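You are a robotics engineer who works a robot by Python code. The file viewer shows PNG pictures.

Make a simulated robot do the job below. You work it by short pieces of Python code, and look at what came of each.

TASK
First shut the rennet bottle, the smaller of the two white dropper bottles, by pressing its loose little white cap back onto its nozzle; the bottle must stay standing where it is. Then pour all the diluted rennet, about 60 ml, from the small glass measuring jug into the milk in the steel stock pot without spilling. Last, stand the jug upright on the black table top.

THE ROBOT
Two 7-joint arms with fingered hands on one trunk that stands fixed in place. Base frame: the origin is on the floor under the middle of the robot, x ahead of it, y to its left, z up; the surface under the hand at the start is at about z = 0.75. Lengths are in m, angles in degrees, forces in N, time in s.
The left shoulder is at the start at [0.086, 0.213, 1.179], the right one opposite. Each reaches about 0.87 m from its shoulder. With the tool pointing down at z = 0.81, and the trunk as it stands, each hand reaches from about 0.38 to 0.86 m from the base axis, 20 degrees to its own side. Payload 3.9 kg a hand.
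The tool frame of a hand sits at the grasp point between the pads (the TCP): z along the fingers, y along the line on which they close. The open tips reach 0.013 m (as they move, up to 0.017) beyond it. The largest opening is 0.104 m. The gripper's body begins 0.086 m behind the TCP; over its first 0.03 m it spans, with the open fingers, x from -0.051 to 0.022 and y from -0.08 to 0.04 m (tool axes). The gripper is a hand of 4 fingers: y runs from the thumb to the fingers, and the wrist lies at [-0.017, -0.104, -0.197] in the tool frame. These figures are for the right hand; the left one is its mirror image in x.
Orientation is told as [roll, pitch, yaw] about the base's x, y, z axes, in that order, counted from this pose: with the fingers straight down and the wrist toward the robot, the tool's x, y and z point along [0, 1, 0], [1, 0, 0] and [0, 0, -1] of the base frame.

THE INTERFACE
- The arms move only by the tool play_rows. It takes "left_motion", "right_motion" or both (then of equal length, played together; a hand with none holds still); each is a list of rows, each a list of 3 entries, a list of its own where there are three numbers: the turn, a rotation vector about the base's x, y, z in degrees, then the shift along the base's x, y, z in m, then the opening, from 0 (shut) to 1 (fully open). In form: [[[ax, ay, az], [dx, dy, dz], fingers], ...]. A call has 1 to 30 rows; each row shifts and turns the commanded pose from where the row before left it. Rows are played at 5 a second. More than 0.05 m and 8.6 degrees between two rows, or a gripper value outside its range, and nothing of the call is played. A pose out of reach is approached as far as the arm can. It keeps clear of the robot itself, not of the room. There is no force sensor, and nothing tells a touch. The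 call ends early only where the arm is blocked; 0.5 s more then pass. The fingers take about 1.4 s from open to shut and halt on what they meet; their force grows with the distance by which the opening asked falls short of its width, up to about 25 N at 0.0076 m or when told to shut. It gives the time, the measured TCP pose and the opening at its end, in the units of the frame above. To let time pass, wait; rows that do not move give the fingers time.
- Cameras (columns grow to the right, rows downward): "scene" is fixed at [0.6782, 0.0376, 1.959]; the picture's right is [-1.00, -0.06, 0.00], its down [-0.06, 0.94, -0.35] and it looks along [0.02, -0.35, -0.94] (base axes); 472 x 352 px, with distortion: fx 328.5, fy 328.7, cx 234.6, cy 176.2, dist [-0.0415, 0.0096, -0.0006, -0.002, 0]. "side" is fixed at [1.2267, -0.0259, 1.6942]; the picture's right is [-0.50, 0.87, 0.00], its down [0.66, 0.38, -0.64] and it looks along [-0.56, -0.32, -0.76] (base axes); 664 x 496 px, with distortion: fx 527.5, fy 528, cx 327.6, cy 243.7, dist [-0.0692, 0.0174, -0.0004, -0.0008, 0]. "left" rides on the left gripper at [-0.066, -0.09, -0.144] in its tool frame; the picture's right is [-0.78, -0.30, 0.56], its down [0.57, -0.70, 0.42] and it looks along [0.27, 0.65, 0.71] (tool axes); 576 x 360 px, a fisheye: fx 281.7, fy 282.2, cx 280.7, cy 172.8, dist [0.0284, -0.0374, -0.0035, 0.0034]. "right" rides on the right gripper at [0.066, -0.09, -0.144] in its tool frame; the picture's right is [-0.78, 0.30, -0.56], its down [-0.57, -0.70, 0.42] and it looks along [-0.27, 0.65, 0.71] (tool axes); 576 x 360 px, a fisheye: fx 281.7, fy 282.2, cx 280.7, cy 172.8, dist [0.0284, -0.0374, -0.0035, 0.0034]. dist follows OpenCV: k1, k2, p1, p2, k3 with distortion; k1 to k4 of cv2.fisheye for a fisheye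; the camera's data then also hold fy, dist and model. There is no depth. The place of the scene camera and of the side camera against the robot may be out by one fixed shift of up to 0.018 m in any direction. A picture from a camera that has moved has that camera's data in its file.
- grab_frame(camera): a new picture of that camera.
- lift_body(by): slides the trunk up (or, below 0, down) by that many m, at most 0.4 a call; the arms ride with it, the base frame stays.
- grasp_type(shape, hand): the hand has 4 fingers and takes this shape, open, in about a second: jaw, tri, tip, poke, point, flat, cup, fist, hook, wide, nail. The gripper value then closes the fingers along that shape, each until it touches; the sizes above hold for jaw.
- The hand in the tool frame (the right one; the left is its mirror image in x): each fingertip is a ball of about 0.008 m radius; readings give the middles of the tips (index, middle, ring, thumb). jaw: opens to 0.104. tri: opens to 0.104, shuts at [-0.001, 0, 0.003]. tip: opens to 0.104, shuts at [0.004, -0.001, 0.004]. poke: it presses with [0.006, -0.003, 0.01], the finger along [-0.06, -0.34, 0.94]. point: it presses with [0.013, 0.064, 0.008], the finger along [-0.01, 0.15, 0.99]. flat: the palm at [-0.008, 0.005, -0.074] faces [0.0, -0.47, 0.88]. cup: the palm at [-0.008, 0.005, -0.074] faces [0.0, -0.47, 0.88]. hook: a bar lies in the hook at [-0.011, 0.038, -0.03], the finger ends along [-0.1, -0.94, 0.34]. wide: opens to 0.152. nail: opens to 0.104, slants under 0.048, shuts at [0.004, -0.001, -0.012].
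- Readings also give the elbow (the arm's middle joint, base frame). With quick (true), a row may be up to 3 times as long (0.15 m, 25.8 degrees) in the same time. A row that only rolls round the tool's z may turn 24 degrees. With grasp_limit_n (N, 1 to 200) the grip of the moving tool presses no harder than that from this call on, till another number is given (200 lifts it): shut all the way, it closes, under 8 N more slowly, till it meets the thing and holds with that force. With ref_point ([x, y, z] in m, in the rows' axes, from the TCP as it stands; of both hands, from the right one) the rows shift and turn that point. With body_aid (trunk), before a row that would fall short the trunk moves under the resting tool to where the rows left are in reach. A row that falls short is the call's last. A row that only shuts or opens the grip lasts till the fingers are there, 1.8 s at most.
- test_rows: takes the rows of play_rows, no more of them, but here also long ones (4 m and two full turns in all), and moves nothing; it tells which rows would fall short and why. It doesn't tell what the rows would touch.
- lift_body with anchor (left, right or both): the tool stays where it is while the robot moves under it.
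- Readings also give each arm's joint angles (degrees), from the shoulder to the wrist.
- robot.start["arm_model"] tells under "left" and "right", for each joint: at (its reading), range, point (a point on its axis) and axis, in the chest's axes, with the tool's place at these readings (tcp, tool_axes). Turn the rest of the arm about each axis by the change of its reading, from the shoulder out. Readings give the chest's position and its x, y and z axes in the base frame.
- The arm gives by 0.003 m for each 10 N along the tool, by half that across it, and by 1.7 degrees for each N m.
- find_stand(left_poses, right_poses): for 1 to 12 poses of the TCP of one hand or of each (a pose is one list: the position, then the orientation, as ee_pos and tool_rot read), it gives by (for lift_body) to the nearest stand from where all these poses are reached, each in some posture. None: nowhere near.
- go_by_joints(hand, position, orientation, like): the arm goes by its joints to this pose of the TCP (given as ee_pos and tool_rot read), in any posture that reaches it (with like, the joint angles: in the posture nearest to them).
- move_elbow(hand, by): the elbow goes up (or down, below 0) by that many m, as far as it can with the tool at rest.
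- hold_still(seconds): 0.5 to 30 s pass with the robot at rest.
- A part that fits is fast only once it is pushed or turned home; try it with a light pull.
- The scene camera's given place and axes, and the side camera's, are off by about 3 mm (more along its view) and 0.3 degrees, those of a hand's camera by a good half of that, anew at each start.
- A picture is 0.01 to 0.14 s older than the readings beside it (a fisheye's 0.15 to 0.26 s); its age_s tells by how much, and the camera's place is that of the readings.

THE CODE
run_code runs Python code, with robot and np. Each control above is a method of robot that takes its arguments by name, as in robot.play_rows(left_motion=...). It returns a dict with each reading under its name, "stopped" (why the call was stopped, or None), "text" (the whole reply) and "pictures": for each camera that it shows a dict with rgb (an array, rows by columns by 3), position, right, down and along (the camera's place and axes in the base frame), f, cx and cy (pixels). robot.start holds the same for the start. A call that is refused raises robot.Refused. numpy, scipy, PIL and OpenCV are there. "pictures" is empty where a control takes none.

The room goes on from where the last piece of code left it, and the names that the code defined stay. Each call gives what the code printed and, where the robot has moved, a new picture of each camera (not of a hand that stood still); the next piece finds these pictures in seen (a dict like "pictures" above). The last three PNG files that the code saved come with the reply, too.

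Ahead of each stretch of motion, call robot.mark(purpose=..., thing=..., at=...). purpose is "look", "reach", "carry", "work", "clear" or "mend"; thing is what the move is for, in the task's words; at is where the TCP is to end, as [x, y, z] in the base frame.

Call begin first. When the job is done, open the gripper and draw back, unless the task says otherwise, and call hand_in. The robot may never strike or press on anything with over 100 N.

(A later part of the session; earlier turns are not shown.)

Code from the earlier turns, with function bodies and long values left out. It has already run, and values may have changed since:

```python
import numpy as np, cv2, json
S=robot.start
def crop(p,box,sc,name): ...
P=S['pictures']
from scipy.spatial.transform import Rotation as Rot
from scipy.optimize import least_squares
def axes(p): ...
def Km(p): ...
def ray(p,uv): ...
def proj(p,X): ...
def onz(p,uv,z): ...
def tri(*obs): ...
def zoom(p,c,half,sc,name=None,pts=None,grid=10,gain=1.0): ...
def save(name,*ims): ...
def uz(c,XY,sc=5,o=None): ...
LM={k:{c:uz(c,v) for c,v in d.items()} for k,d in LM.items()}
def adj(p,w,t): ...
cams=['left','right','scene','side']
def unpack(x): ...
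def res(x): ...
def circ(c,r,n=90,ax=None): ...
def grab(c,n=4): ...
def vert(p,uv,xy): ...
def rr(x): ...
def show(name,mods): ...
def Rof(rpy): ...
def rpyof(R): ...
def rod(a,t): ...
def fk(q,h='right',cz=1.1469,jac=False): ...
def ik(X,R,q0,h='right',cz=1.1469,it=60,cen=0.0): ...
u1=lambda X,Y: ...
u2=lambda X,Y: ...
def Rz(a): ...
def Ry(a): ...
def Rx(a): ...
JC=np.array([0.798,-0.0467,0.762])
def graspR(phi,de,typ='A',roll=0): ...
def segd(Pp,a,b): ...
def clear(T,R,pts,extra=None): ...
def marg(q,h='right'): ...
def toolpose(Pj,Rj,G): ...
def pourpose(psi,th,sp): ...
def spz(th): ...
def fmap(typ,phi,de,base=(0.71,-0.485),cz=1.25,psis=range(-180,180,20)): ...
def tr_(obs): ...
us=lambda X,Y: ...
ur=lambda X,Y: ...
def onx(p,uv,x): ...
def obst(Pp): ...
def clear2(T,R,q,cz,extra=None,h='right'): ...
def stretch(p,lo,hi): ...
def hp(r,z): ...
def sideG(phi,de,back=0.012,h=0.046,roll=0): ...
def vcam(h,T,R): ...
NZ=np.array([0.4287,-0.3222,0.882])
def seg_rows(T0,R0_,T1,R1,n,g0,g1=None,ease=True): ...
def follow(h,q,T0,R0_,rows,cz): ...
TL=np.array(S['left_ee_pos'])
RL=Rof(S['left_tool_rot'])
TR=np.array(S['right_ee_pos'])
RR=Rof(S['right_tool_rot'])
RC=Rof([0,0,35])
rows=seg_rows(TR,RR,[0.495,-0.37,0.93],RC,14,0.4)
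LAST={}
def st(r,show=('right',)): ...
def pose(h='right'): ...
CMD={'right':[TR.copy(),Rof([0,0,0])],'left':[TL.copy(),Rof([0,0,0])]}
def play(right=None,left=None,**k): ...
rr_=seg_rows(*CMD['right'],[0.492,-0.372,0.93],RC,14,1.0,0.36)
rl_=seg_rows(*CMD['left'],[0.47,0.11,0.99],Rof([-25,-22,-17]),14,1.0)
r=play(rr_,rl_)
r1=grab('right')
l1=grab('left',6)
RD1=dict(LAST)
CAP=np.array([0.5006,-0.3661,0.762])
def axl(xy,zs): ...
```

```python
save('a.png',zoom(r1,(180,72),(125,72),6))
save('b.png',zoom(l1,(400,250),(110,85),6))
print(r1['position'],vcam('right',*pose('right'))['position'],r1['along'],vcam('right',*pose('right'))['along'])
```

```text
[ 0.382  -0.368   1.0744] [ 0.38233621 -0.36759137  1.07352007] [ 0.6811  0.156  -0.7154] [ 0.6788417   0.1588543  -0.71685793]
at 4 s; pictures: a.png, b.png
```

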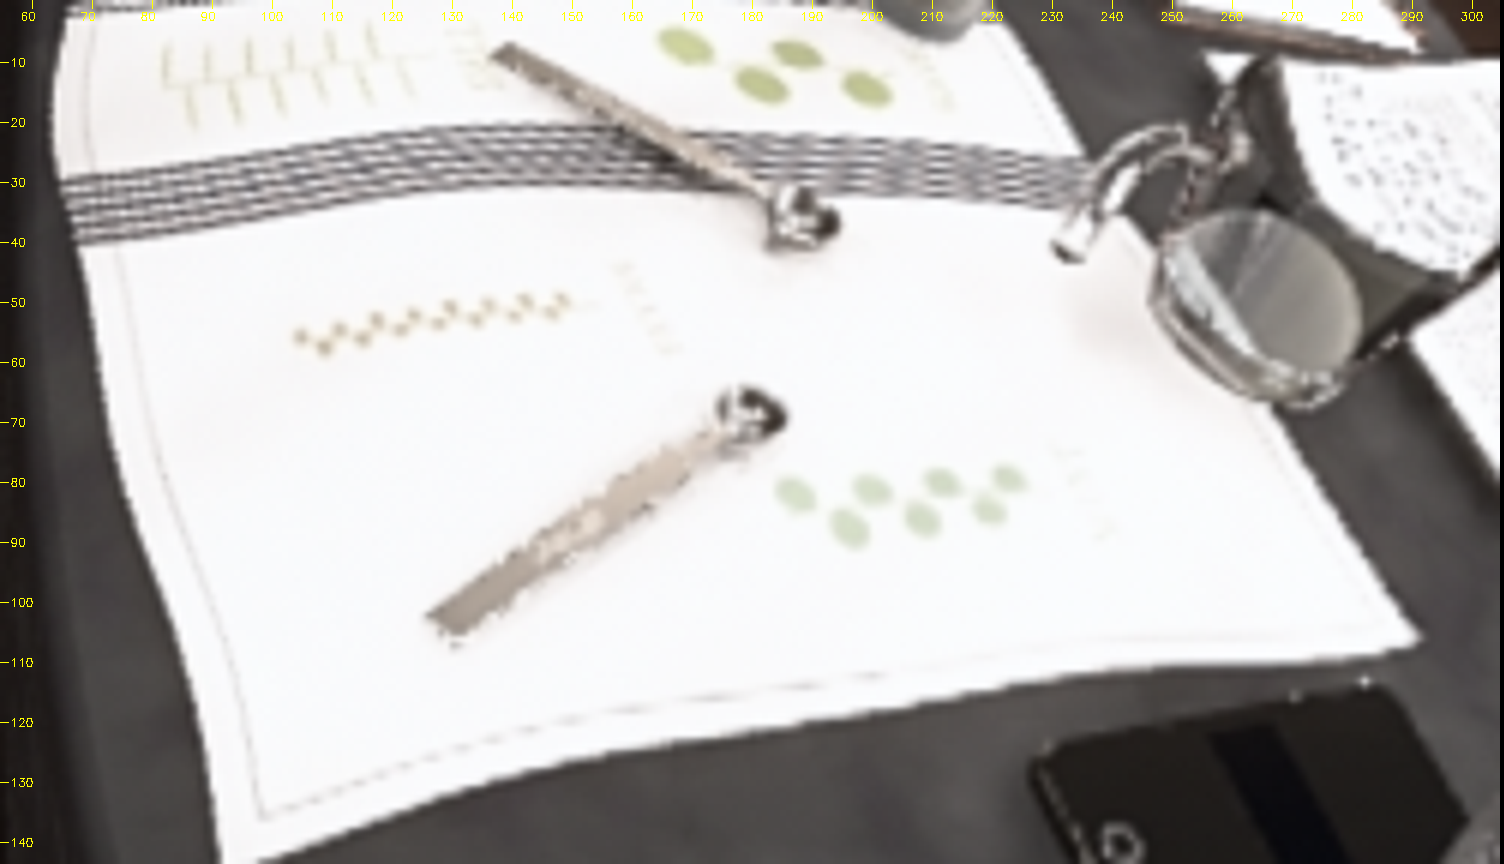

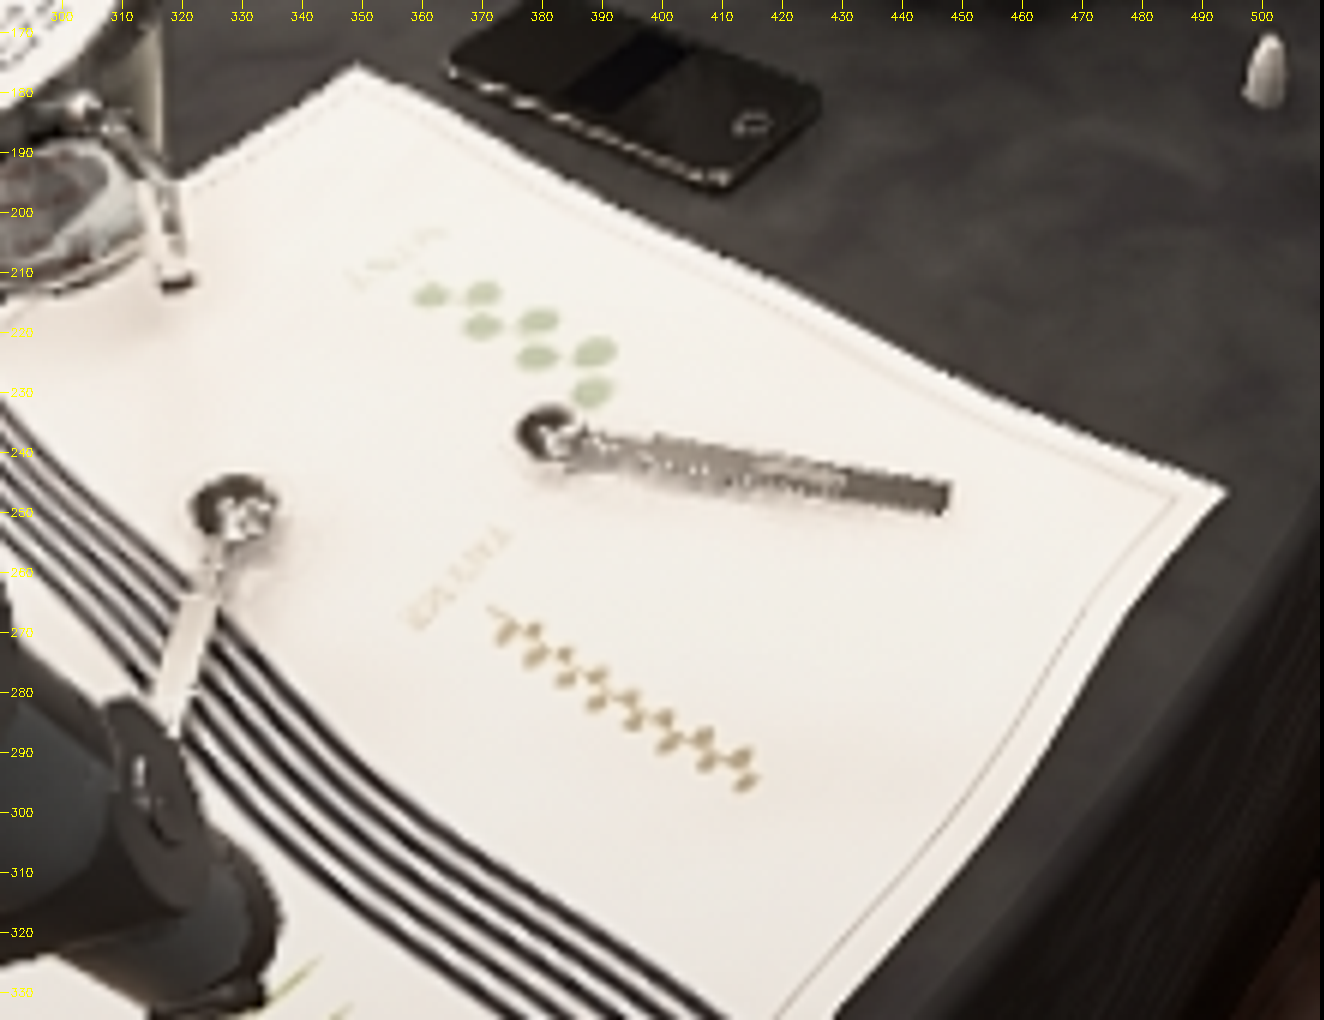

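```python
V={'left':('left',P['left']),'right':('right',P['right']),'scene':('scene',P['scene']),'side':('side',P['side']),'r1':('right',r1),'l1':('left',l1)}
a=lambda X,Y:uz('',(X,Y),6,(55,0)); b=lambda X,Y:uz('',(X,Y),6,(290,165))
for k,v in dict(s1=a(867,89),s2=a(797,54),s3=a(762,87),s4=a(686,46),m1=a(1009,478),m7=a(795,495),m6=a(850,529),tA=a(1424,639)).items(): LM[k]['r1']=v
for k,v in dict(m1=b(431,297),m7=b(592,392),m6=b(595,352),tA=b(356,62),tB=b(1229,492)).items(): LM[k]['l1']=v
LM['collar'].update(r1=(136.0,229.1),l1=(531.3,157.0))
LM['ntip']=dict(r1=(138.8,223.2),l1=(532.4,147.4),side=(394.0,188.0))
LM['captop']=dict(r1=(203.6,260.6),l1=(501.4,171.3),side=(359.0,229.8))
LM['capbase']=dict(r1=(198.3,263.4),l1=(500.2,180.6),side=(358.6,236.3))
LM['cap'].update(r1=(199.5,262.8),l1=(500.6,176.6))
LM['hb']=dict(right=uz('',(800-644,488),8,(72,48)),left=uz('',(452,540),8,(312,185)),r1=(232.5,41.5),l1=(319.0,211.5))
LM['btn']=dict(r1=a(1121,845),l1=b(750,124),right=uz('right',(636,833)),scene=uz('scene',(714,305)),left=uz('left',(877,551)))
def camadj(kind,p,m,n=np.zeros(6)):
    A=axes(p).T
    return adj(p,A@m[:3]+n[:3],A@m[3:]+n[3:])
def BA():
    global MT,XL,CV
    keys=list(LM);hv=[v for v in V if V[v][0] in('left','right')];nv=len(hv)
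    X0=np.array([tri(*[(V[c][1],uv) for c,uv in LM[k].items()])[0] for k in keys])
    def un(x):
        M={c:x[6*i:6*i+6] for i,c in enumerate(cams)};sh=x[24:27];N={v:x[27+6*i:33+6*i] for i,v in enumerate(hv)}
        return M,{v:camadj(k,p,M[k],N[v] if v in N else np.r_[0,0,0,sh]) for v,(k,p) in V.items()},x[27+6*nv:].reshape(-1,3)
    byv={v:[(i,LM[k][v],0.3 if len(k)==2 and k!='hb' else 0.5) for i,k in enumerate(keys) if v in LM[k]] for v in V}
    def res(x):
        M,Cv,X=un(x);r=[]
        for v,o in byv.items():
            r+=list(((np.atleast_2d(proj(Cv[v],X[[i for i,_,_ in o]]))-np.array([u for _,u,_ in o]))/np.array([s for _,_,s in o])[:,None]).ravel())
        for i,c in enumerate(cams): r+=list(M[c][:3]/np.radians(0.17 if i<2 else 0.3))+list(M[c][3:]/(0.0017 if i<2 else 0.003))
        r+=list(x[24:27]/0.01);N=x[27:27+6*nv].reshape(-1,6);r+=list((N[:,:3]/np.radians(0.1)).ravel())+list((N[:,3:]/0.0004).ravel())
        for a_,b_ in (('ntip','collar'),('captop','capbase')): r+=list((X[keys.index(a_),:2]-X[keys.index(b_),:2])/0.0003)
        return np.array(r)
    s=least_squares(res,np.r_[np.zeros(27+6*nv),X0.ravel()],x_scale=0.001,loss='soft_l1',f_scale=2)
    MT,CV,X=un(s.x);XL=dict(zip(keys,X));print('rms',np.sqrt(np.mean(s.fun**2)).round(2),'shift',s.x[24:27].round(4))
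    for c in MT: print(c,np.degrees(MT[c][:3]).round(2),MT[c][3:].round(4))
    for k in keys: print(k,XL[k].round(4),{c:(proj(CV[c],XL[k])-uv).round(1).tolist() for c,uv in LM[k].items()} if len(k)>2 else '')
    MT['sh']=s.x[24:27]
BA()
```

```text
rms 0.52 shift [ 0.0064  0.0003 -0.0037]
left [-0.1   0.01 -0.04] [0.0003 0.0004 0.0035]
right [-0.16  0.01  0.07] [ 0.0017  0.0002 -0.0013]
scene [ 0.03 -0.26 -0.07] [0.0006 0.0015 0.0009]
side [-0.37 -0.04 -0.29] [-0.0015 -0.0003 -0.0012]
s1 [0.698  0.0794 0.7536] 
s2 [0.6765 0.0989 0.7533] 
s3 [0.656  0.0785 0.7528] 
s4 [0.6334 0.101  0.7533] 
m1 [ 0.6731 -0.1072  0.7529] 
m7 [ 0.6023 -0.1074  0.7529] 
m6 [ 0.6137 -0.1209  0.753 ] 
tA [ 0.7978 -0.1833  0.7558] 
tB [ 0.4293 -0.1874  0.7529] 
p1 [ 0.8813 -0.1423  0.763 ] 
p2 [ 1.0931 -0.1351  0.7853] 
p3 [0.872  0.1203 0.7623] 
p4 [1.0813 0.1297 0.7877] 
cap [ 0.501  -0.368   0.7595] {'left': [0.1, -0.1], 'right': [0.2, 0.4], 'scene': [0.4, -0.0], 'side': [0.1, -0.1], 'r1': [0.4, -0.3], 'l1': [0.1, 0.5]}
collar [ 0.4288 -0.3234  0.8507] {'left': [-0.1, -0.1], 'right': [-0.0, 0.0], 'scene': [0.4, -0.5], 'side': [-0.2, -0.0], 'r1': [-0.1, 0.2], 'l1': [-0.3, -0.0]}
milkpt [ 0.7296 -0.4348  0.9656] {'left': [-0.3, -0.2], 'right': [0.2, 0.2], 'scene': [0.4, 0.1], 'side': [0.1, 0.1]}
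ttop [ 0.6952 -0.2924  1.1724] {'left': [-0.2, 0.0], 'right': [0.1, -0.0], 'scene': [0.5, 0.1], 'side': [-0.1, 0.1]}
ntip [ 0.4288 -0.3235  0.8691] {'r1': [-0.1, -0.1], 'l1': [-0.0, -0.1], 'side': [0.1, 0.3]}
captop [ 0.5012 -0.3681  0.7735] {'r1': [0.3, -0.1], 'l1': [0.1, 0.0], 'side': [0.1, 0.2]}
capbase [ 0.5012 -0.3681  0.7514] {'r1': [-0.3, 0.1], 'l1': [-0.0, -0.2], 'side': [-0.0, -0.0]}
hb [ 0.7118 -0.0397  0.7825] 
btn [ 0.6415 -0.2334  0.7609] {'r1': [0.1, -0.0], 'l1': [0.2, 0.1], 'right': [0.3, -0.1], 'scene': [-0.1, 0.2], 'left': [-0.0, 0.2]}
at 4 s; pictures: none, as the robot has not moved
```

```python
def grab(c,n=4):
    ps=[robot.grab_frame(camera=c)['pictures'][c] for _ in range(n)]
    p=dict(ps[-1]); p['rgb']=np.mean([q['rgb'] for q in ps],0).round().astype(np.uint8); return p
def cal(c,p): return camadj(c,p,MT[c],np.r_[0,0,0,MT['sh']] if c in('scene','side') else np.zeros(6))
PIN=np.array([0.004,-0.0012,0.0035])
tgt=np.array([0.5012,-0.3681,0.7514+0.0115])-RC@PIN
print(tgt)
robot.mark(purpose='reach',thing='little white cap',at=tgt.tolist())
r=play(seg_rows(*CMD['right'],tgt+[0,0,0.006],RC,8,0.36,0.30))
r2=grab('right');c2=cal('right',r2);RD2=dict(LAST)
T,R=pose();tips=np.array(LAST['right_fingertips'])@R.T+T
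print(proj(c2,[XL['capbase'],XL['captop'],XL['ntip'],XL['collar']]))
save('a.png',zoom(c2,(255,232),55,9,pts=[proj(c2,[XL['capbase'],XL['captop']]),proj(c2,tips[[0,3]])],gain=1.4))
```

```text
[ 0.50447729 -0.37068832  0.7664    ]
stopped: None clock 6.3 chest [0.0005, -0.0005, 1.1514]
right [0.5035, -0.3705, 0.7721] [0.3, 0.0, 34.9] w 0.033 q [-5.1, 49.4, -0.6, 109.0, 64.3, -63.0, -24.2] elbow [0.0773, -0.4449, 0.9612]
  tips [[0.0097, 0.0229, 0.0039], [-0.0112, -0.0034, -0.0457], [-0.0304, -0.0072, -0.054], [-0.0004, -0.0236, 0.0027]]
[[254.17535994 238.41851359]
 [270.75790745 229.98720109]
 [184.9599307   73.08562641]
 [165.89758975 114.72113671]]
at 6 s; pictures: scene, right, side, a.png
```

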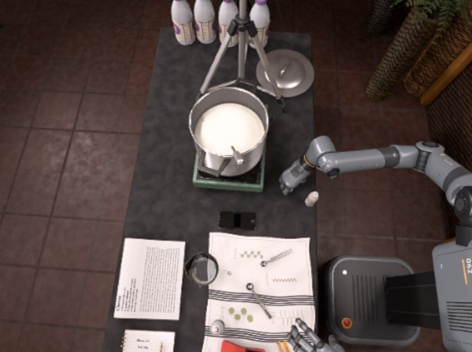

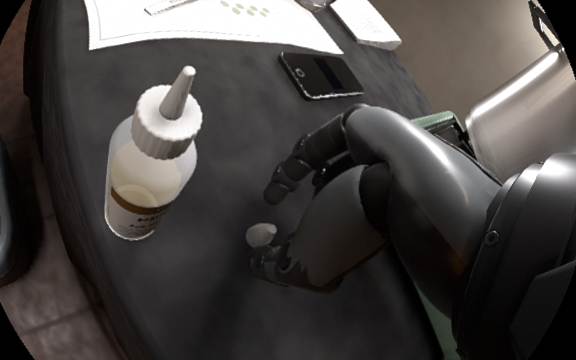

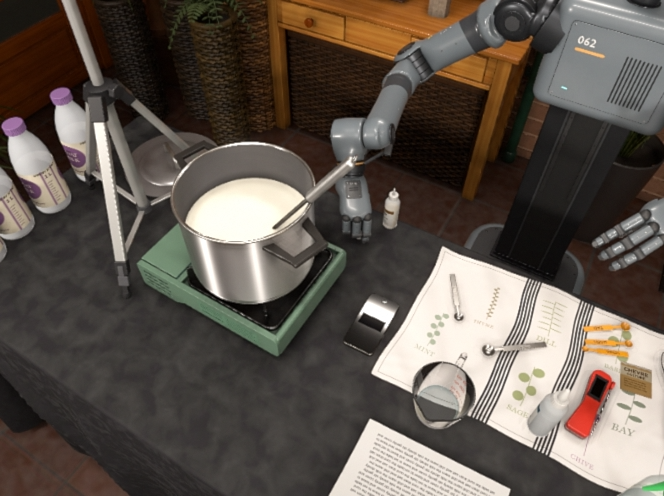

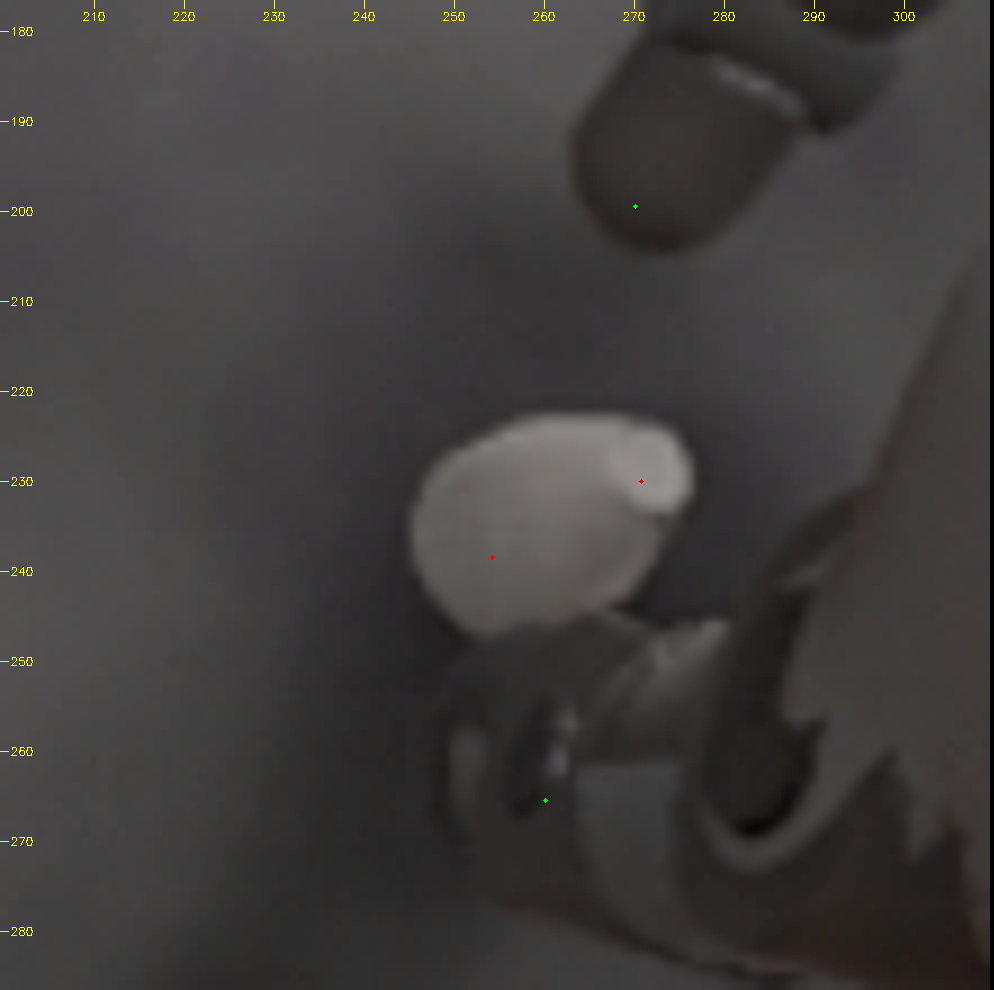

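```python
save('a.png',zoom(c2,(168,110),52,10,pts=[proj(c2,[XL['ntip'],XL['collar']])],grid=5))
save('b.png',zoom(c2,(225,50),(140,50),5,pts=[proj(c2,[XL[k] for k in ('tA','tB','m6','m7','m1','btn')])]))
l2=cal('left',grab('left',6))
save('c.png',zoom(l2,(508,168),(32,42),12,pts=[proj(l2,[XL['capbase'],XL['captop'],XL['ntip'],XL['collar']]),proj(l2,tips[[0,3]])],gain=1.5))
for nm,rd,p in (('0',S,P['right']),('1',RD1,r1),('2',RD2,r2)):
    R=Rof(rd['right_tool_rot']);T=np.array(rd['right_ee_pos']);print(nm,(R.T@(p['position']-T)).round(4),(R.T@p['along']).round(4),(R.T@p['right']).round(4),proj(p,np.array(rd['right_fingertips'][0])@R.T+T))
```

```text
0 [ 0.0669 -0.0888 -0.1436] [-0.263   0.6484  0.7144] [-0.7763  0.2973 -0.5557] [287.76528272 159.85209942]
1 [ 0.0668 -0.0893 -0.1445] [-0.2666  0.6487  0.7129] [-0.7759  0.2943 -0.558 ] [272.72277598 200.34332121]
2 [ 0.0673 -0.0868 -0.1445] [-0.2652  0.6485  0.7135] [-0.7751  0.2967 -0.5579] [272.53104427 200.66030409]
at 6 s; pictures: a.png, b.png, c.png
```

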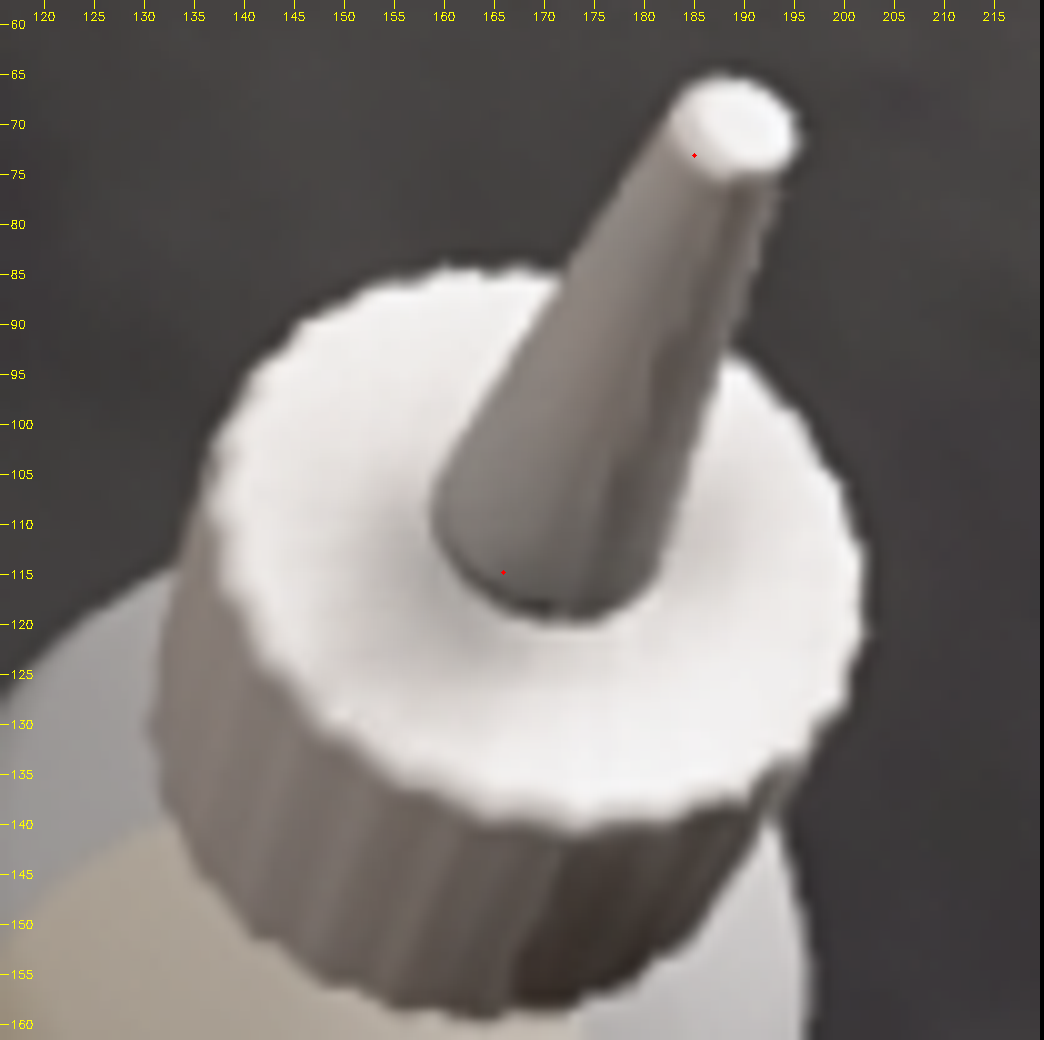

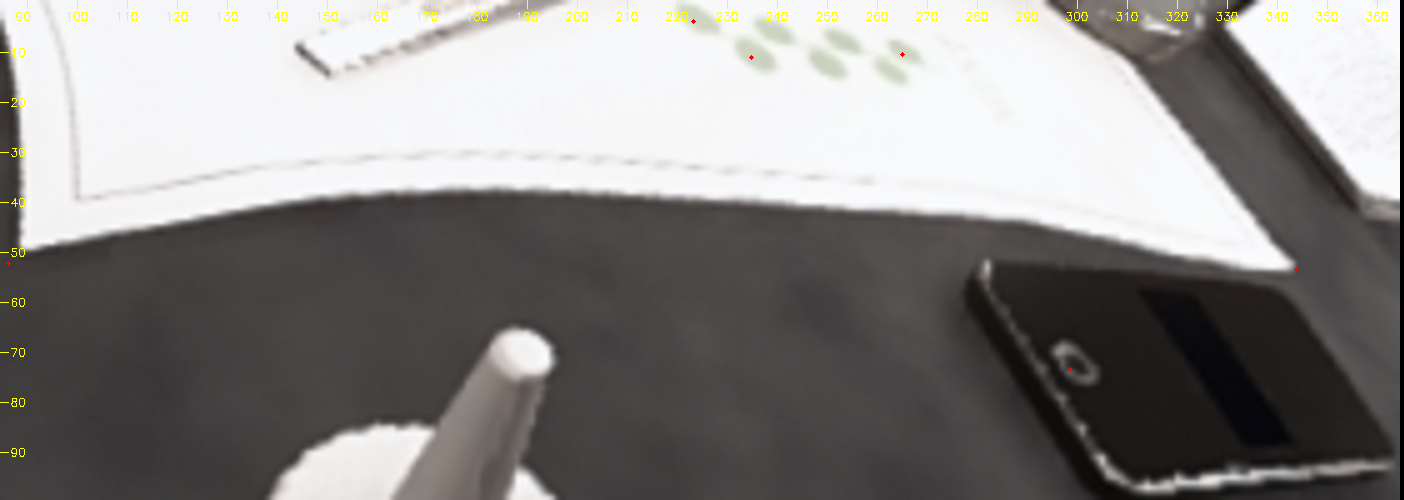

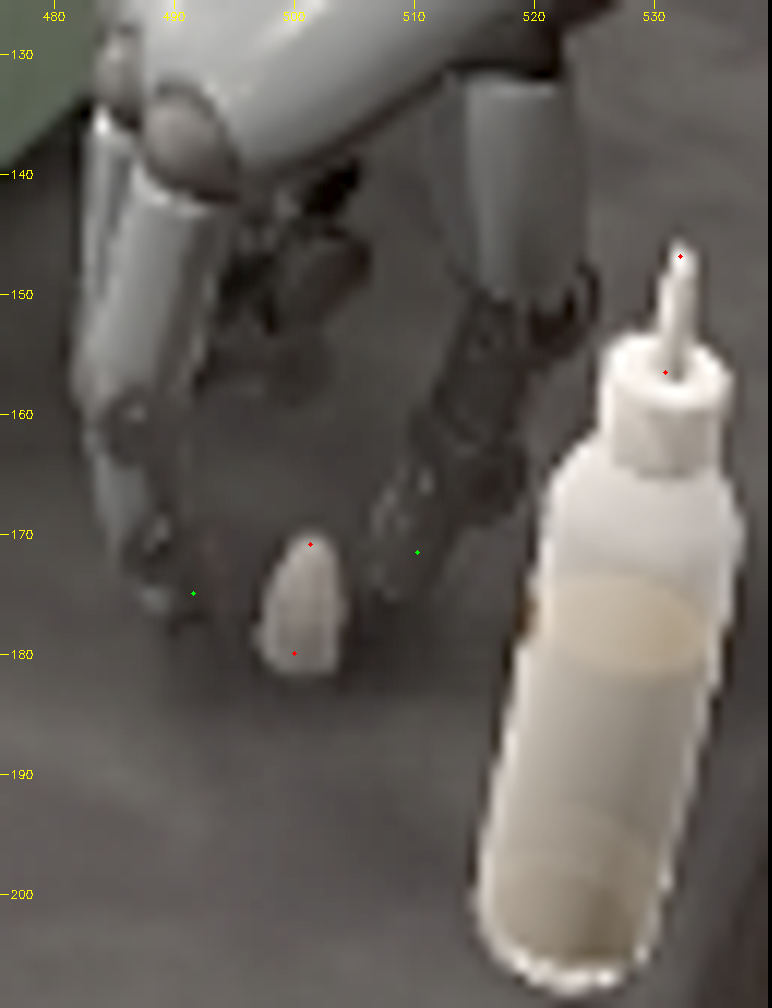

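```python
def tipsw(rd,h='right'): return np.array(rd[h+'_fingertips'])@Rof(rd[h+'_tool_rot']).T+np.array(rd[h+'_ee_pos'])
save('a.png',zoom(P['right'],(287,158),20,12,pts=[proj(P['right'],tipsw(S)[:2])],gain=1.8,grid=5),zoom(r1,(274,196),20,12,pts=[proj(r1,tipsw(RD1)[:1])],gain=2.0,grid=5),zoom(P['left'],(274,158),20,12,pts=[proj(P['left'],tipsw(S,'left')[:2])],gain=1.8,grid=5))
s2=cal('side',grab('side',6));n2=cal('scene',grab('scene',6))
save('b.png',zoom(s2,(358,228),18,18,pts=[proj(s2,tips[[0,3]]),proj(s2,[XL['capbase'],XL['captop']])],gain=1.5,grid=5),zoom(r2,(268,255),30,11,pts=[proj(r2,tips[[3]])],gain=2.2,grid=5))
```

```text
at 6 s; pictures: a.png, b.png
```

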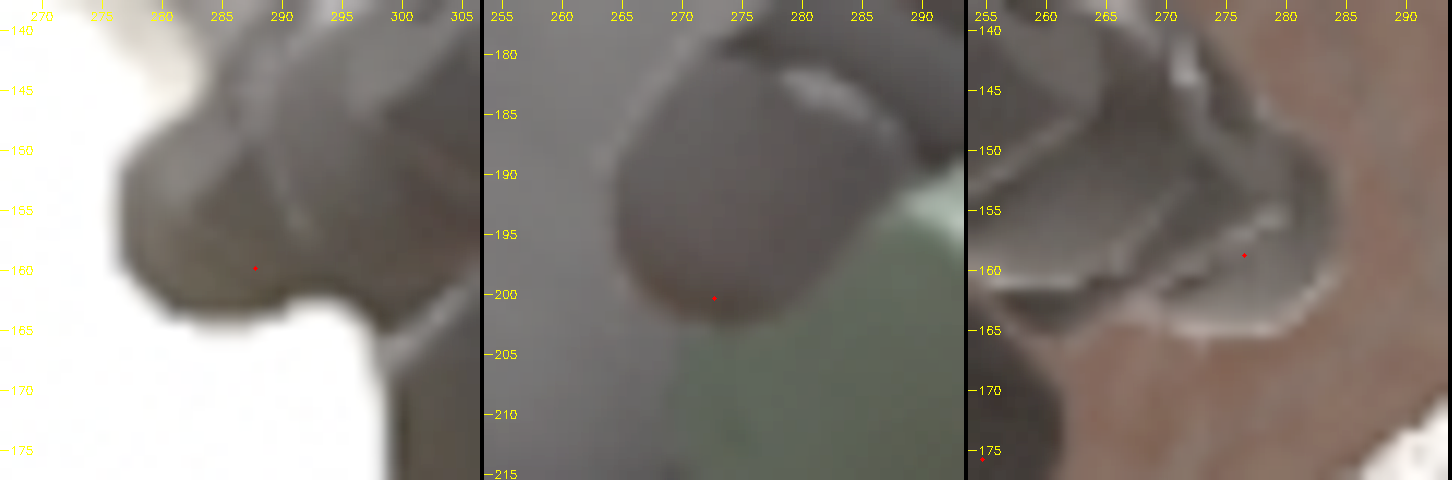

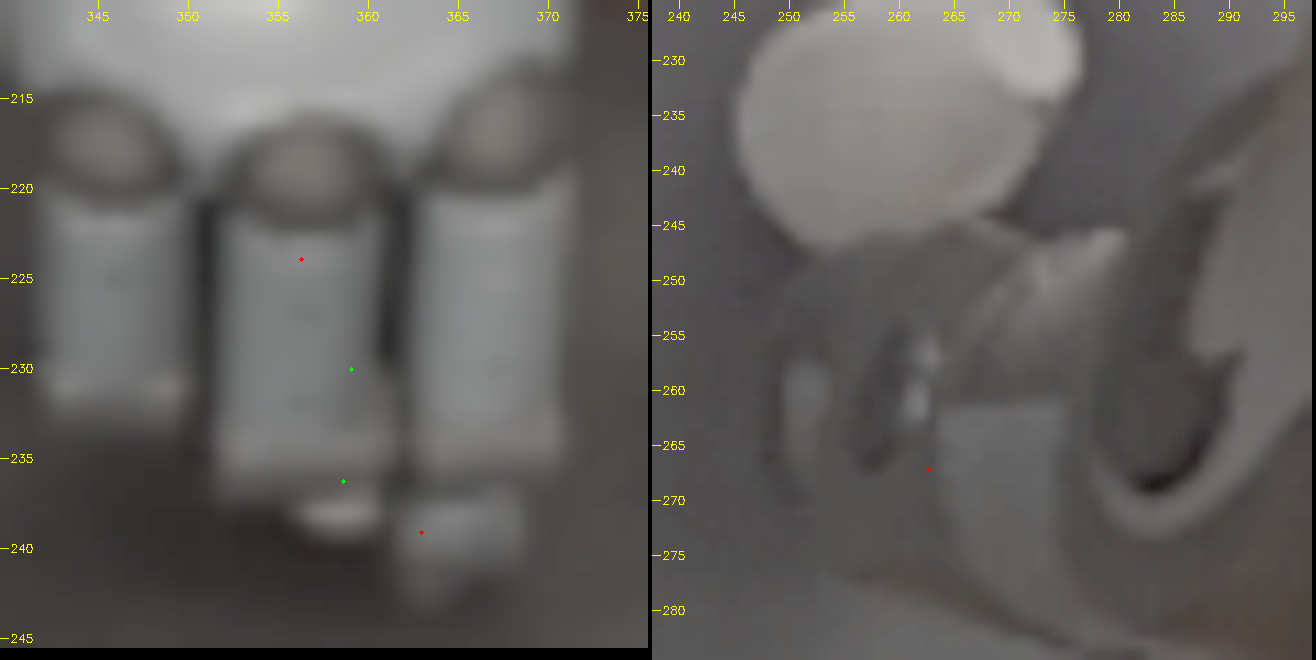

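```python
V['r2']=('right',r2)
a=lambda X,Y:uz('',(X,Y),5,(85,0))
for k,v in dict(m1=a(904,52),m6=a(755,57),tA=a(1299,268),tB=a(22,251),btn=a(1075,363)).items(): LM[k]['r2']=v
LM['ntip']['r2']=(189.0,70.2);LM['collar']['r2']=(170.3,110.6);LM['captop']['r2']=(271.8,228.6);LM['capbase']['r2']=(256.3,235.8)
V['l2']=('left',grab('left',6));
LM['ix0']=dict(right=(285.3,155.3));LM['ix1']=dict(r1=(274,193));LM['ix2']=dict(r2=(273.5,194.5),l1=(490.3,174.7),side=(363.2,240.3));LM['th2']=dict(r2=(261.5,259.5),l1=(509.2,172.6));LM['lix']=dict(left=(275.5,156.5))
del V['l2']
PRI={'ix0':tipsw(S)[0],'ix1':tipsw(RD1)[0],'ix2':tipsw(RD2)[0],'th2':tipsw(RD2)[3],'lix':tipsw(S,'left')[0]}
def BA():
    global MT,XL,CV
    keys=list(LM);hv=[v for v in V if V[v][0] in('left','right')];nv=len(hv)
    X0=np.array([PRI[k] if k in PRI else tri(*[(V[c][1],uv) for c,uv in LM[k].items()])[0] for k in keys])
    def un(x):
        M={c:x[6*i:6*i+6] for i,c in enumerate(cams)};sh=x[24:27];N={v:x[27+6*i:33+6*i] for i,v in enumerate(hv)}
        return M,{v:camadj(k,p,M[k],N[v] if v in N else np.r_[0,0,0,sh]) for v,(k,p) in V.items()},x[27+6*nv:].reshape(-1,3)
    byv={v:[(i,LM[k][v],0.9 if k in PRI else 0.3 if len(k)==2 and k!='hb' else 0.5) for i,k in enumerate(keys) if v in LM[k]] for v in V}
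    def res(x):
        M,Cv,X=un(x);r=[]
        for v,o in byv.items():
            r+=list(((np.atleast_2d(proj(Cv[v],X[[i for i,_,_ in o]]))-np.array([u for _,u,_ in o]))/np.array([s for _,_,s in o])[:,None]).ravel())
        for i,c in enumerate(cams): r+=list(M[c][:3]/np.radians(0.17 if i<2 else 0.3))+list(M[c][3:]/(0.0017 if i<2 else 0.003))
        r+=list(x[24:27]/0.01);N=x[27:27+6*nv].reshape(-1,6);r+=list((N[:,:3]/np.radians(0.12)).ravel())+list((N[:,3:]/0.0009).ravel())
        for a_,b_ in (('ntip','collar'),('captop','capbase')): r+=list((X[keys.index(a_),:2]-X[keys.index(b_),:2])/0.0003)
        for k in PRI: r+=list((X[keys.index(k)]-PRI[k])/0.0014)
        return np.array(r)
    s=least_squares(res,np.r_[np.zeros(27+6*nv),X0.ravel()],x_scale=0.001,loss='soft_l1',f_scale=2)
    MT,CV,X=un(s.x);XL=dict(zip(keys,X));print('rms',np.sqrt(np.mean(s.fun**2)).round(2),'shift',s.x[24:27].round(4))
    for c in MT: print(c,np.degrees(MT[c][:3]).round(2),MT[c][3:].round(4))
    print({v:s.x[30+6*i:33+6*i].round(4).tolist() for i,v in enumerate(hv)})
    for k in keys:
        if len(k)>2 or k in('m1','tB','hb'): print(k,XL[k].round(4),(XL[k]-PRI[k]).round(4) if k in PRI else '',{c:(proj(CV[c],XL[k])-uv).round(1).tolist() for c,uv in LM[k].items()})
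    MT['sh']=s.x[24:27]
BA()
T,R=pose()
for k in ('ix2','th2','capbase','captop'): print(k,(R.T@(XL[k]-T)).round(4))
```

```text
rms 0.53 shift [ 0.0059  0.0002 -0.0035]
left [-0.09  0.05 -0.04] [0.0009 0.0008 0.0023]
right [-0.12  0.06  0.08] [ 0.0004  0.0024 -0.0027]
scene [ 0.07 -0.22 -0.04] [0.0007 0.0015 0.0008]
side [-0.32 -0.05 -0.26] [-0.0016 -0.0001 -0.0011]
{'left': [-0.0001, 0.0003, -0.0003], 'right': [-0.0001, -0.0006, 0.0005], 'r1': [0.0002, 0.0004, -0.0002], 'l1': [0.0002, -0.0004, -0.0001], 'r2': [-0.0011, -0.0005, -0.0001]}
m1 [ 0.6716 -0.1081  0.7524]  {'left': [-0.1, 0.3], 'right': [0.0, 0.1], 'scene': [0.1, 0.0], 'side': [0.1, 0.1], 'r1': [-0.1, 0.0], 'l1': [0.1, -0.1], 'r2': [0.2, 0.1]}
tB [ 0.4281 -0.1881  0.7532]  {'left': [-0.3, -0.1], 'right': [-0.3, -0.2], 'side': [-0.2, -0.0], 'l1': [-0.2, -0.3], 'r2': [-0.2, 0.1]}
cap [ 0.4993 -0.3691  0.7591]  {'left': [0.2, -0.1], 'right': [0.3, 0.4], 'scene': [0.4, -0.0], 'side': [0.2, -0.1], 'r1': [0.4, -0.4], 'l1': [0.2, 0.6]}
collar [ 0.4269 -0.3245  0.8505]  {'left': [0.1, -0.2], 'right': [0.1, 0.0], 'scene': [0.4, -0.5], 'side': [-0.2, -0.1], 'r1': [0.0, -0.0], 'l1': [-0.2, -0.1], 'r2': [-0.1, 0.0]}
milkpt [ 0.7281 -0.4359  0.9652]  {'left': [-0.3, -0.2], 'right': [0.3, 0.2], 'scene': [0.4, 0.1], 'side': [0.1, 0.1]}
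ttop [ 0.6938 -0.2932  1.1722]  {'left': [-0.1, 0.1], 'right': [0.2, -0.1], 'scene': [0.5, 0.1], 'side': [-0.1, 0.1]}
ntip [ 0.4269 -0.3246  0.8684]  {'r1': [-0.2, -0.1], 'l1': [0.1, 0.1], 'side': [0.0, 0.4], 'r2': [0.1, -0.0]}
captop [ 0.4994 -0.3694  0.7725]  {'r1': [0.2, 0.2], 'l1': [0.1, 0.3], 'side': [-0.0, 0.4], 'r2': [0.0, -0.4]}
capbase [ 0.4996 -0.3693  0.7517]  {'r1': [-0.1, 0.0], 'l1': [0.0, -0.5], 'side': [-0.0, -0.2], 'r2': [-0.2, 0.3]}
hb [ 0.7105 -0.0406  0.782 ]  {'right': [-0.1, -0.7], 'left': [-0.1, 0.1], 'r1': [-0.1, 0.2], 'l1': [0.2, -0.0]}
btn [ 0.6398 -0.2344  0.7609]  {'r1': [0.1, -0.3], 'l1': [0.3, -0.0], 'right': [0.2, -0.1], 'scene': [-0.1, 0.2], 'left': [-0.0, 0.2], 'r2': [-0.0, 0.2]}
ix0 [ 0.4845 -0.4208  1.2923] [0.0002 0.0003 0.0001] {'right': [0.0, 0.1]}
ix1 [ 0.5052 -0.3507  0.928 ] [0.0014 0.0012 0.0013] {'r1': [-0.3, 0.5]}
ix2 [ 0.5174 -0.3493  0.7683] [0.0007 0.0002 0.0001] {'r2': [-0.0, -0.0], 'l1': [0.3, 0.4], 'side': [-0.3, -0.5]}
th2 [ 0.484  -0.3837  0.7687] [-0.0004  0.0006 -0.0007] {'r2': [0.2, -0.0], 'l1': [0.4, -0.3]}
lix [ 0.621  -0.1147  1.3524] [-0.0001 -0.0003 -0.0002] {'left': [-0.1, 0.0]}
ix2 [0.0094 0.0236 0.0038]
th2 [ 0.0003 -0.0235  0.0034]
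capbase [ 0.0031 -0.0026  0.0204]
captop [ 0.0032 -0.0027 -0.0003]
at 6 s; pictures: none, as the robot has not moved
```

```python
d=R@np.array([-0.0009,-0.0020,0.0055]);print(d)
r=play([[[0,0,0],(d/2).tolist(),0.26],[[0,0,0],(d/2).tolist(),0.22],[[0,0,0],[0,0,0],0.0]],grasp_limit_n=6)
r3=grab('right');c3=cal('right',r3);l3=cal('left',grab('left',6));RD3=dict(LAST);tips=tipsw(LAST)
save('a.png',zoom(c3,(265,228),36,11,pts=[proj(c3,[XL['capbase'],XL['captop']]),proj(c3,tips[[0,3]])],gain=1.7,grid=5),zoom(l3,(501,172),18,22,pts=[proj(l3,[XL['capbase'],XL['captop']]),proj(l3,tips[[0,3]])],gain=1.6,grid=5))
```

```text
[-0.00114186 -0.0018588  -0.00550464]
stopped: None clock 8.6 chest [0.0006, -0.0005, 1.1514]
right [0.5023, -0.372, 0.7671] [0.2, 0.0, 34.9] w 0.0113 q [-5.3, 49.2, -0.7, 108.3, 64.3, -62.4, -25.0] elbow [0.0747, -0.4427, 0.963]
  tips [[0.0086, 0.0107, 0.0044], [-0.0111, -0.0028, -0.0503], [-0.0302, -0.0061, -0.0596], [-0.0002, -0.0141, 0.0017]]
at 9 s; pictures: scene, right, side, a.png
```

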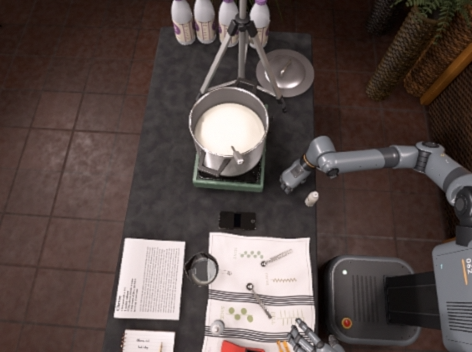

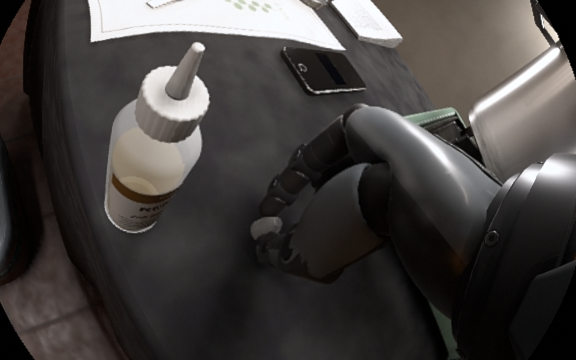

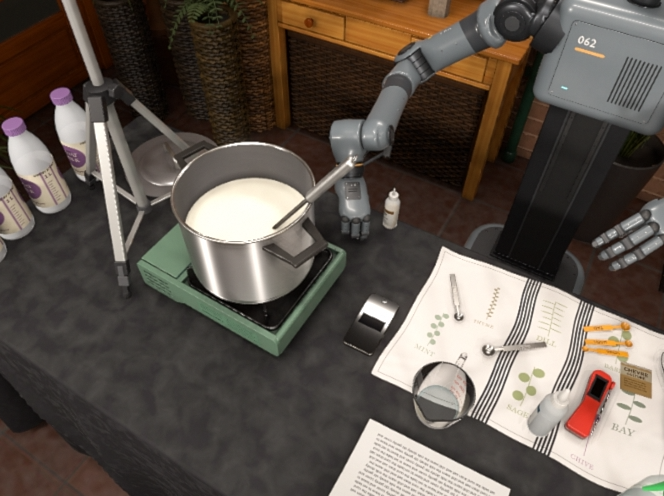

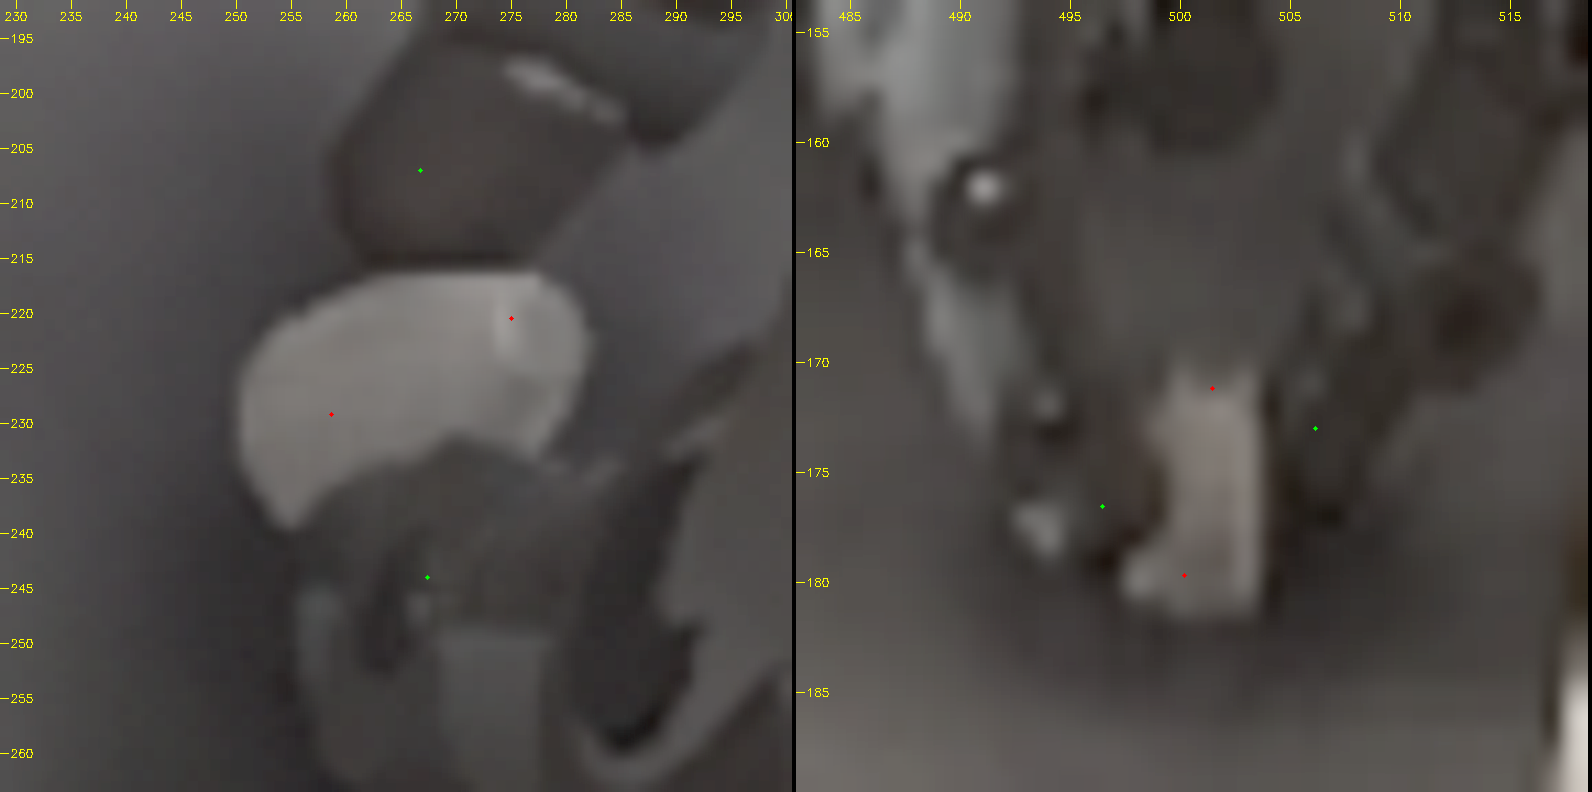

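```python
from scipy.interpolate import PchipInterpolator
def path_rows(pts,Rs,n,gs):
    pts=np.array(pts,float);rv=np.array([Rot.from_matrix(R@Rs[0].T).as_rotvec() for R in Rs])
    L=np.r_[0,np.cumsum(np.maximum(np.linalg.norm(np.diff(pts,axis=0),axis=1),0.3*np.linalg.norm(np.diff(rv,axis=0),axis=1))+1e-4)];L/=L[-1]
    f=PchipInterpolator(L,np.c_[pts,rv,gs]);s=np.linspace(0,1,n+1);s=s*0.4+0.6*(3*s**2-2*s**3);Y=f(s)
    Rr=Rot.from_rotvec(Y[:,3:6])
    return [[(Rr[i+1]*Rr[i].inv()).as_rotvec(degrees=True).tolist(),(Y[i+1,:3]-Y[i,:3]).tolist(),float(np.clip(Y[i+1,6],0,1))] for i in range(n)]
T0=CMD['right'][0].copy();capb=np.array([0.4995,-0.3693,0.7517])+RC@[-0.0005,-0.0008,0]
off=T0-capb;print(off)
goal=np.array([*XL['ntip'][:2],XL['ntip'][2]+0.008])+off;print(goal)
robot.mark(purpose='carry',thing='little white cap',at=goal.tolist())
r=play(path_rows([T0,T0+[0,0,0.03],T0+[-0.008,0.005,0.115],goal+[0.03,-0.018,0.012],goal],[RC]*5,14,[0]*5))
r4=grab('right');c4=cal('right',r4);l4=cal('left',grab('left',6));RD4=dict(LAST);tips=tipsw(LAST)
B=[XL['ntip'],XL['collar']]
save('a.png',zoom(c4,(255,235),42,10,pts=[proj(c4,B),proj(c4,tips[[0,3]])],gain=1.5,grid=5),zoom(l4,(532,145),22,18,pts=[proj(l4,B),proj(l4,tips[[0,3]])],gain=1.5,grid=5))
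```

```text
[ 0.00420397 -0.00237868  0.01519536]
[ 0.43106801 -0.32699472  0.89161297]
stopped: None clock 11.8 chest [0.0006, -0.0005, 1.1514]
right [0.43, -0.3263, 0.8921] [0.2, 0.0, 34.9] w 0.0003 q [-17.7, 53.2, 15.6, 136.0, 68.1, -74.3, -9.6] elbow [0.0212, -0.4594, 0.9871]
  tips [[0.0067, 0.0031, 0.0047], [-0.0114, -0.0029, -0.0557], [-0.0302, -0.0047, -0.0635], [-0.001, -0.0071, 0.0018]]
at 12 s; pictures: scene, right, side, a.png
```

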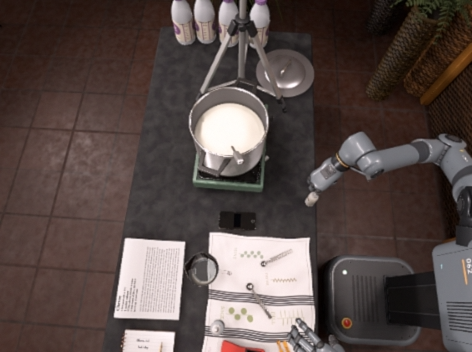

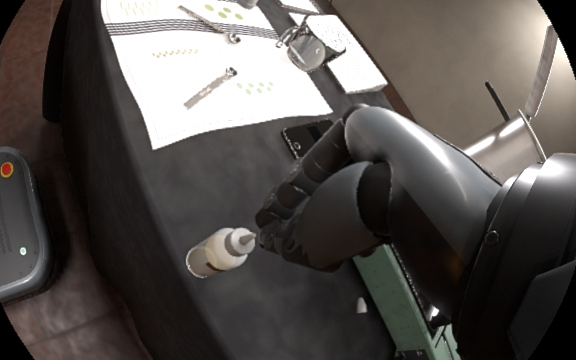

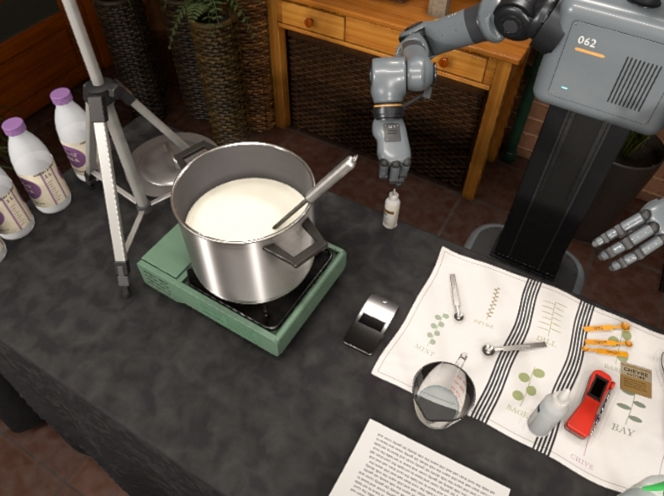

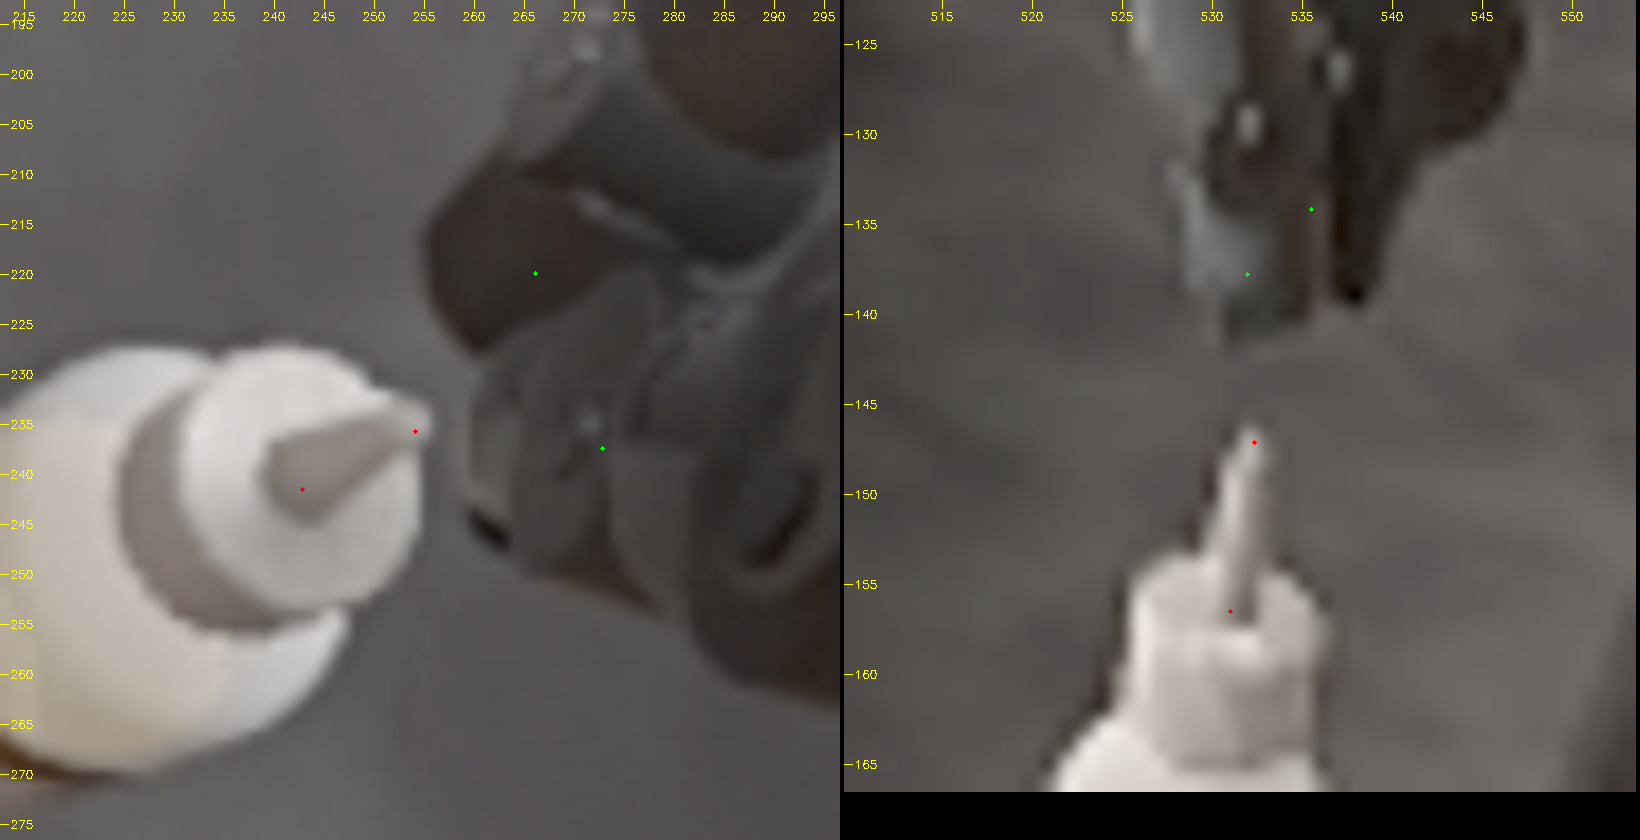

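```python
n4=cal('scene',grab('scene',8));s4=cal('side',grab('side',6));r4=grab('right',8);c4=cal('right',r4)
X=onz(c4,(362,306),0.759);print(X,proj(n4,X),proj(l4,X),proj(s4,X))
save('a.png',zoom(c4,(362,306),16,22,grid=5,gain=1.3),zoom(n4,(280,160),35,10,gain=1.4))
save('b.png',zoom(l4,(490,140),55,9,gain=1.4),zoom(c4,(380,290),70,6,gain=1.5))
```

```text
[ 0.60017653 -0.49058622  0.759     ] [265.39597553 158.07435566] [483.00343784 142.43435574] [291.74670365 242.39860757]
at 12 s; pictures: a.png, b.png
```

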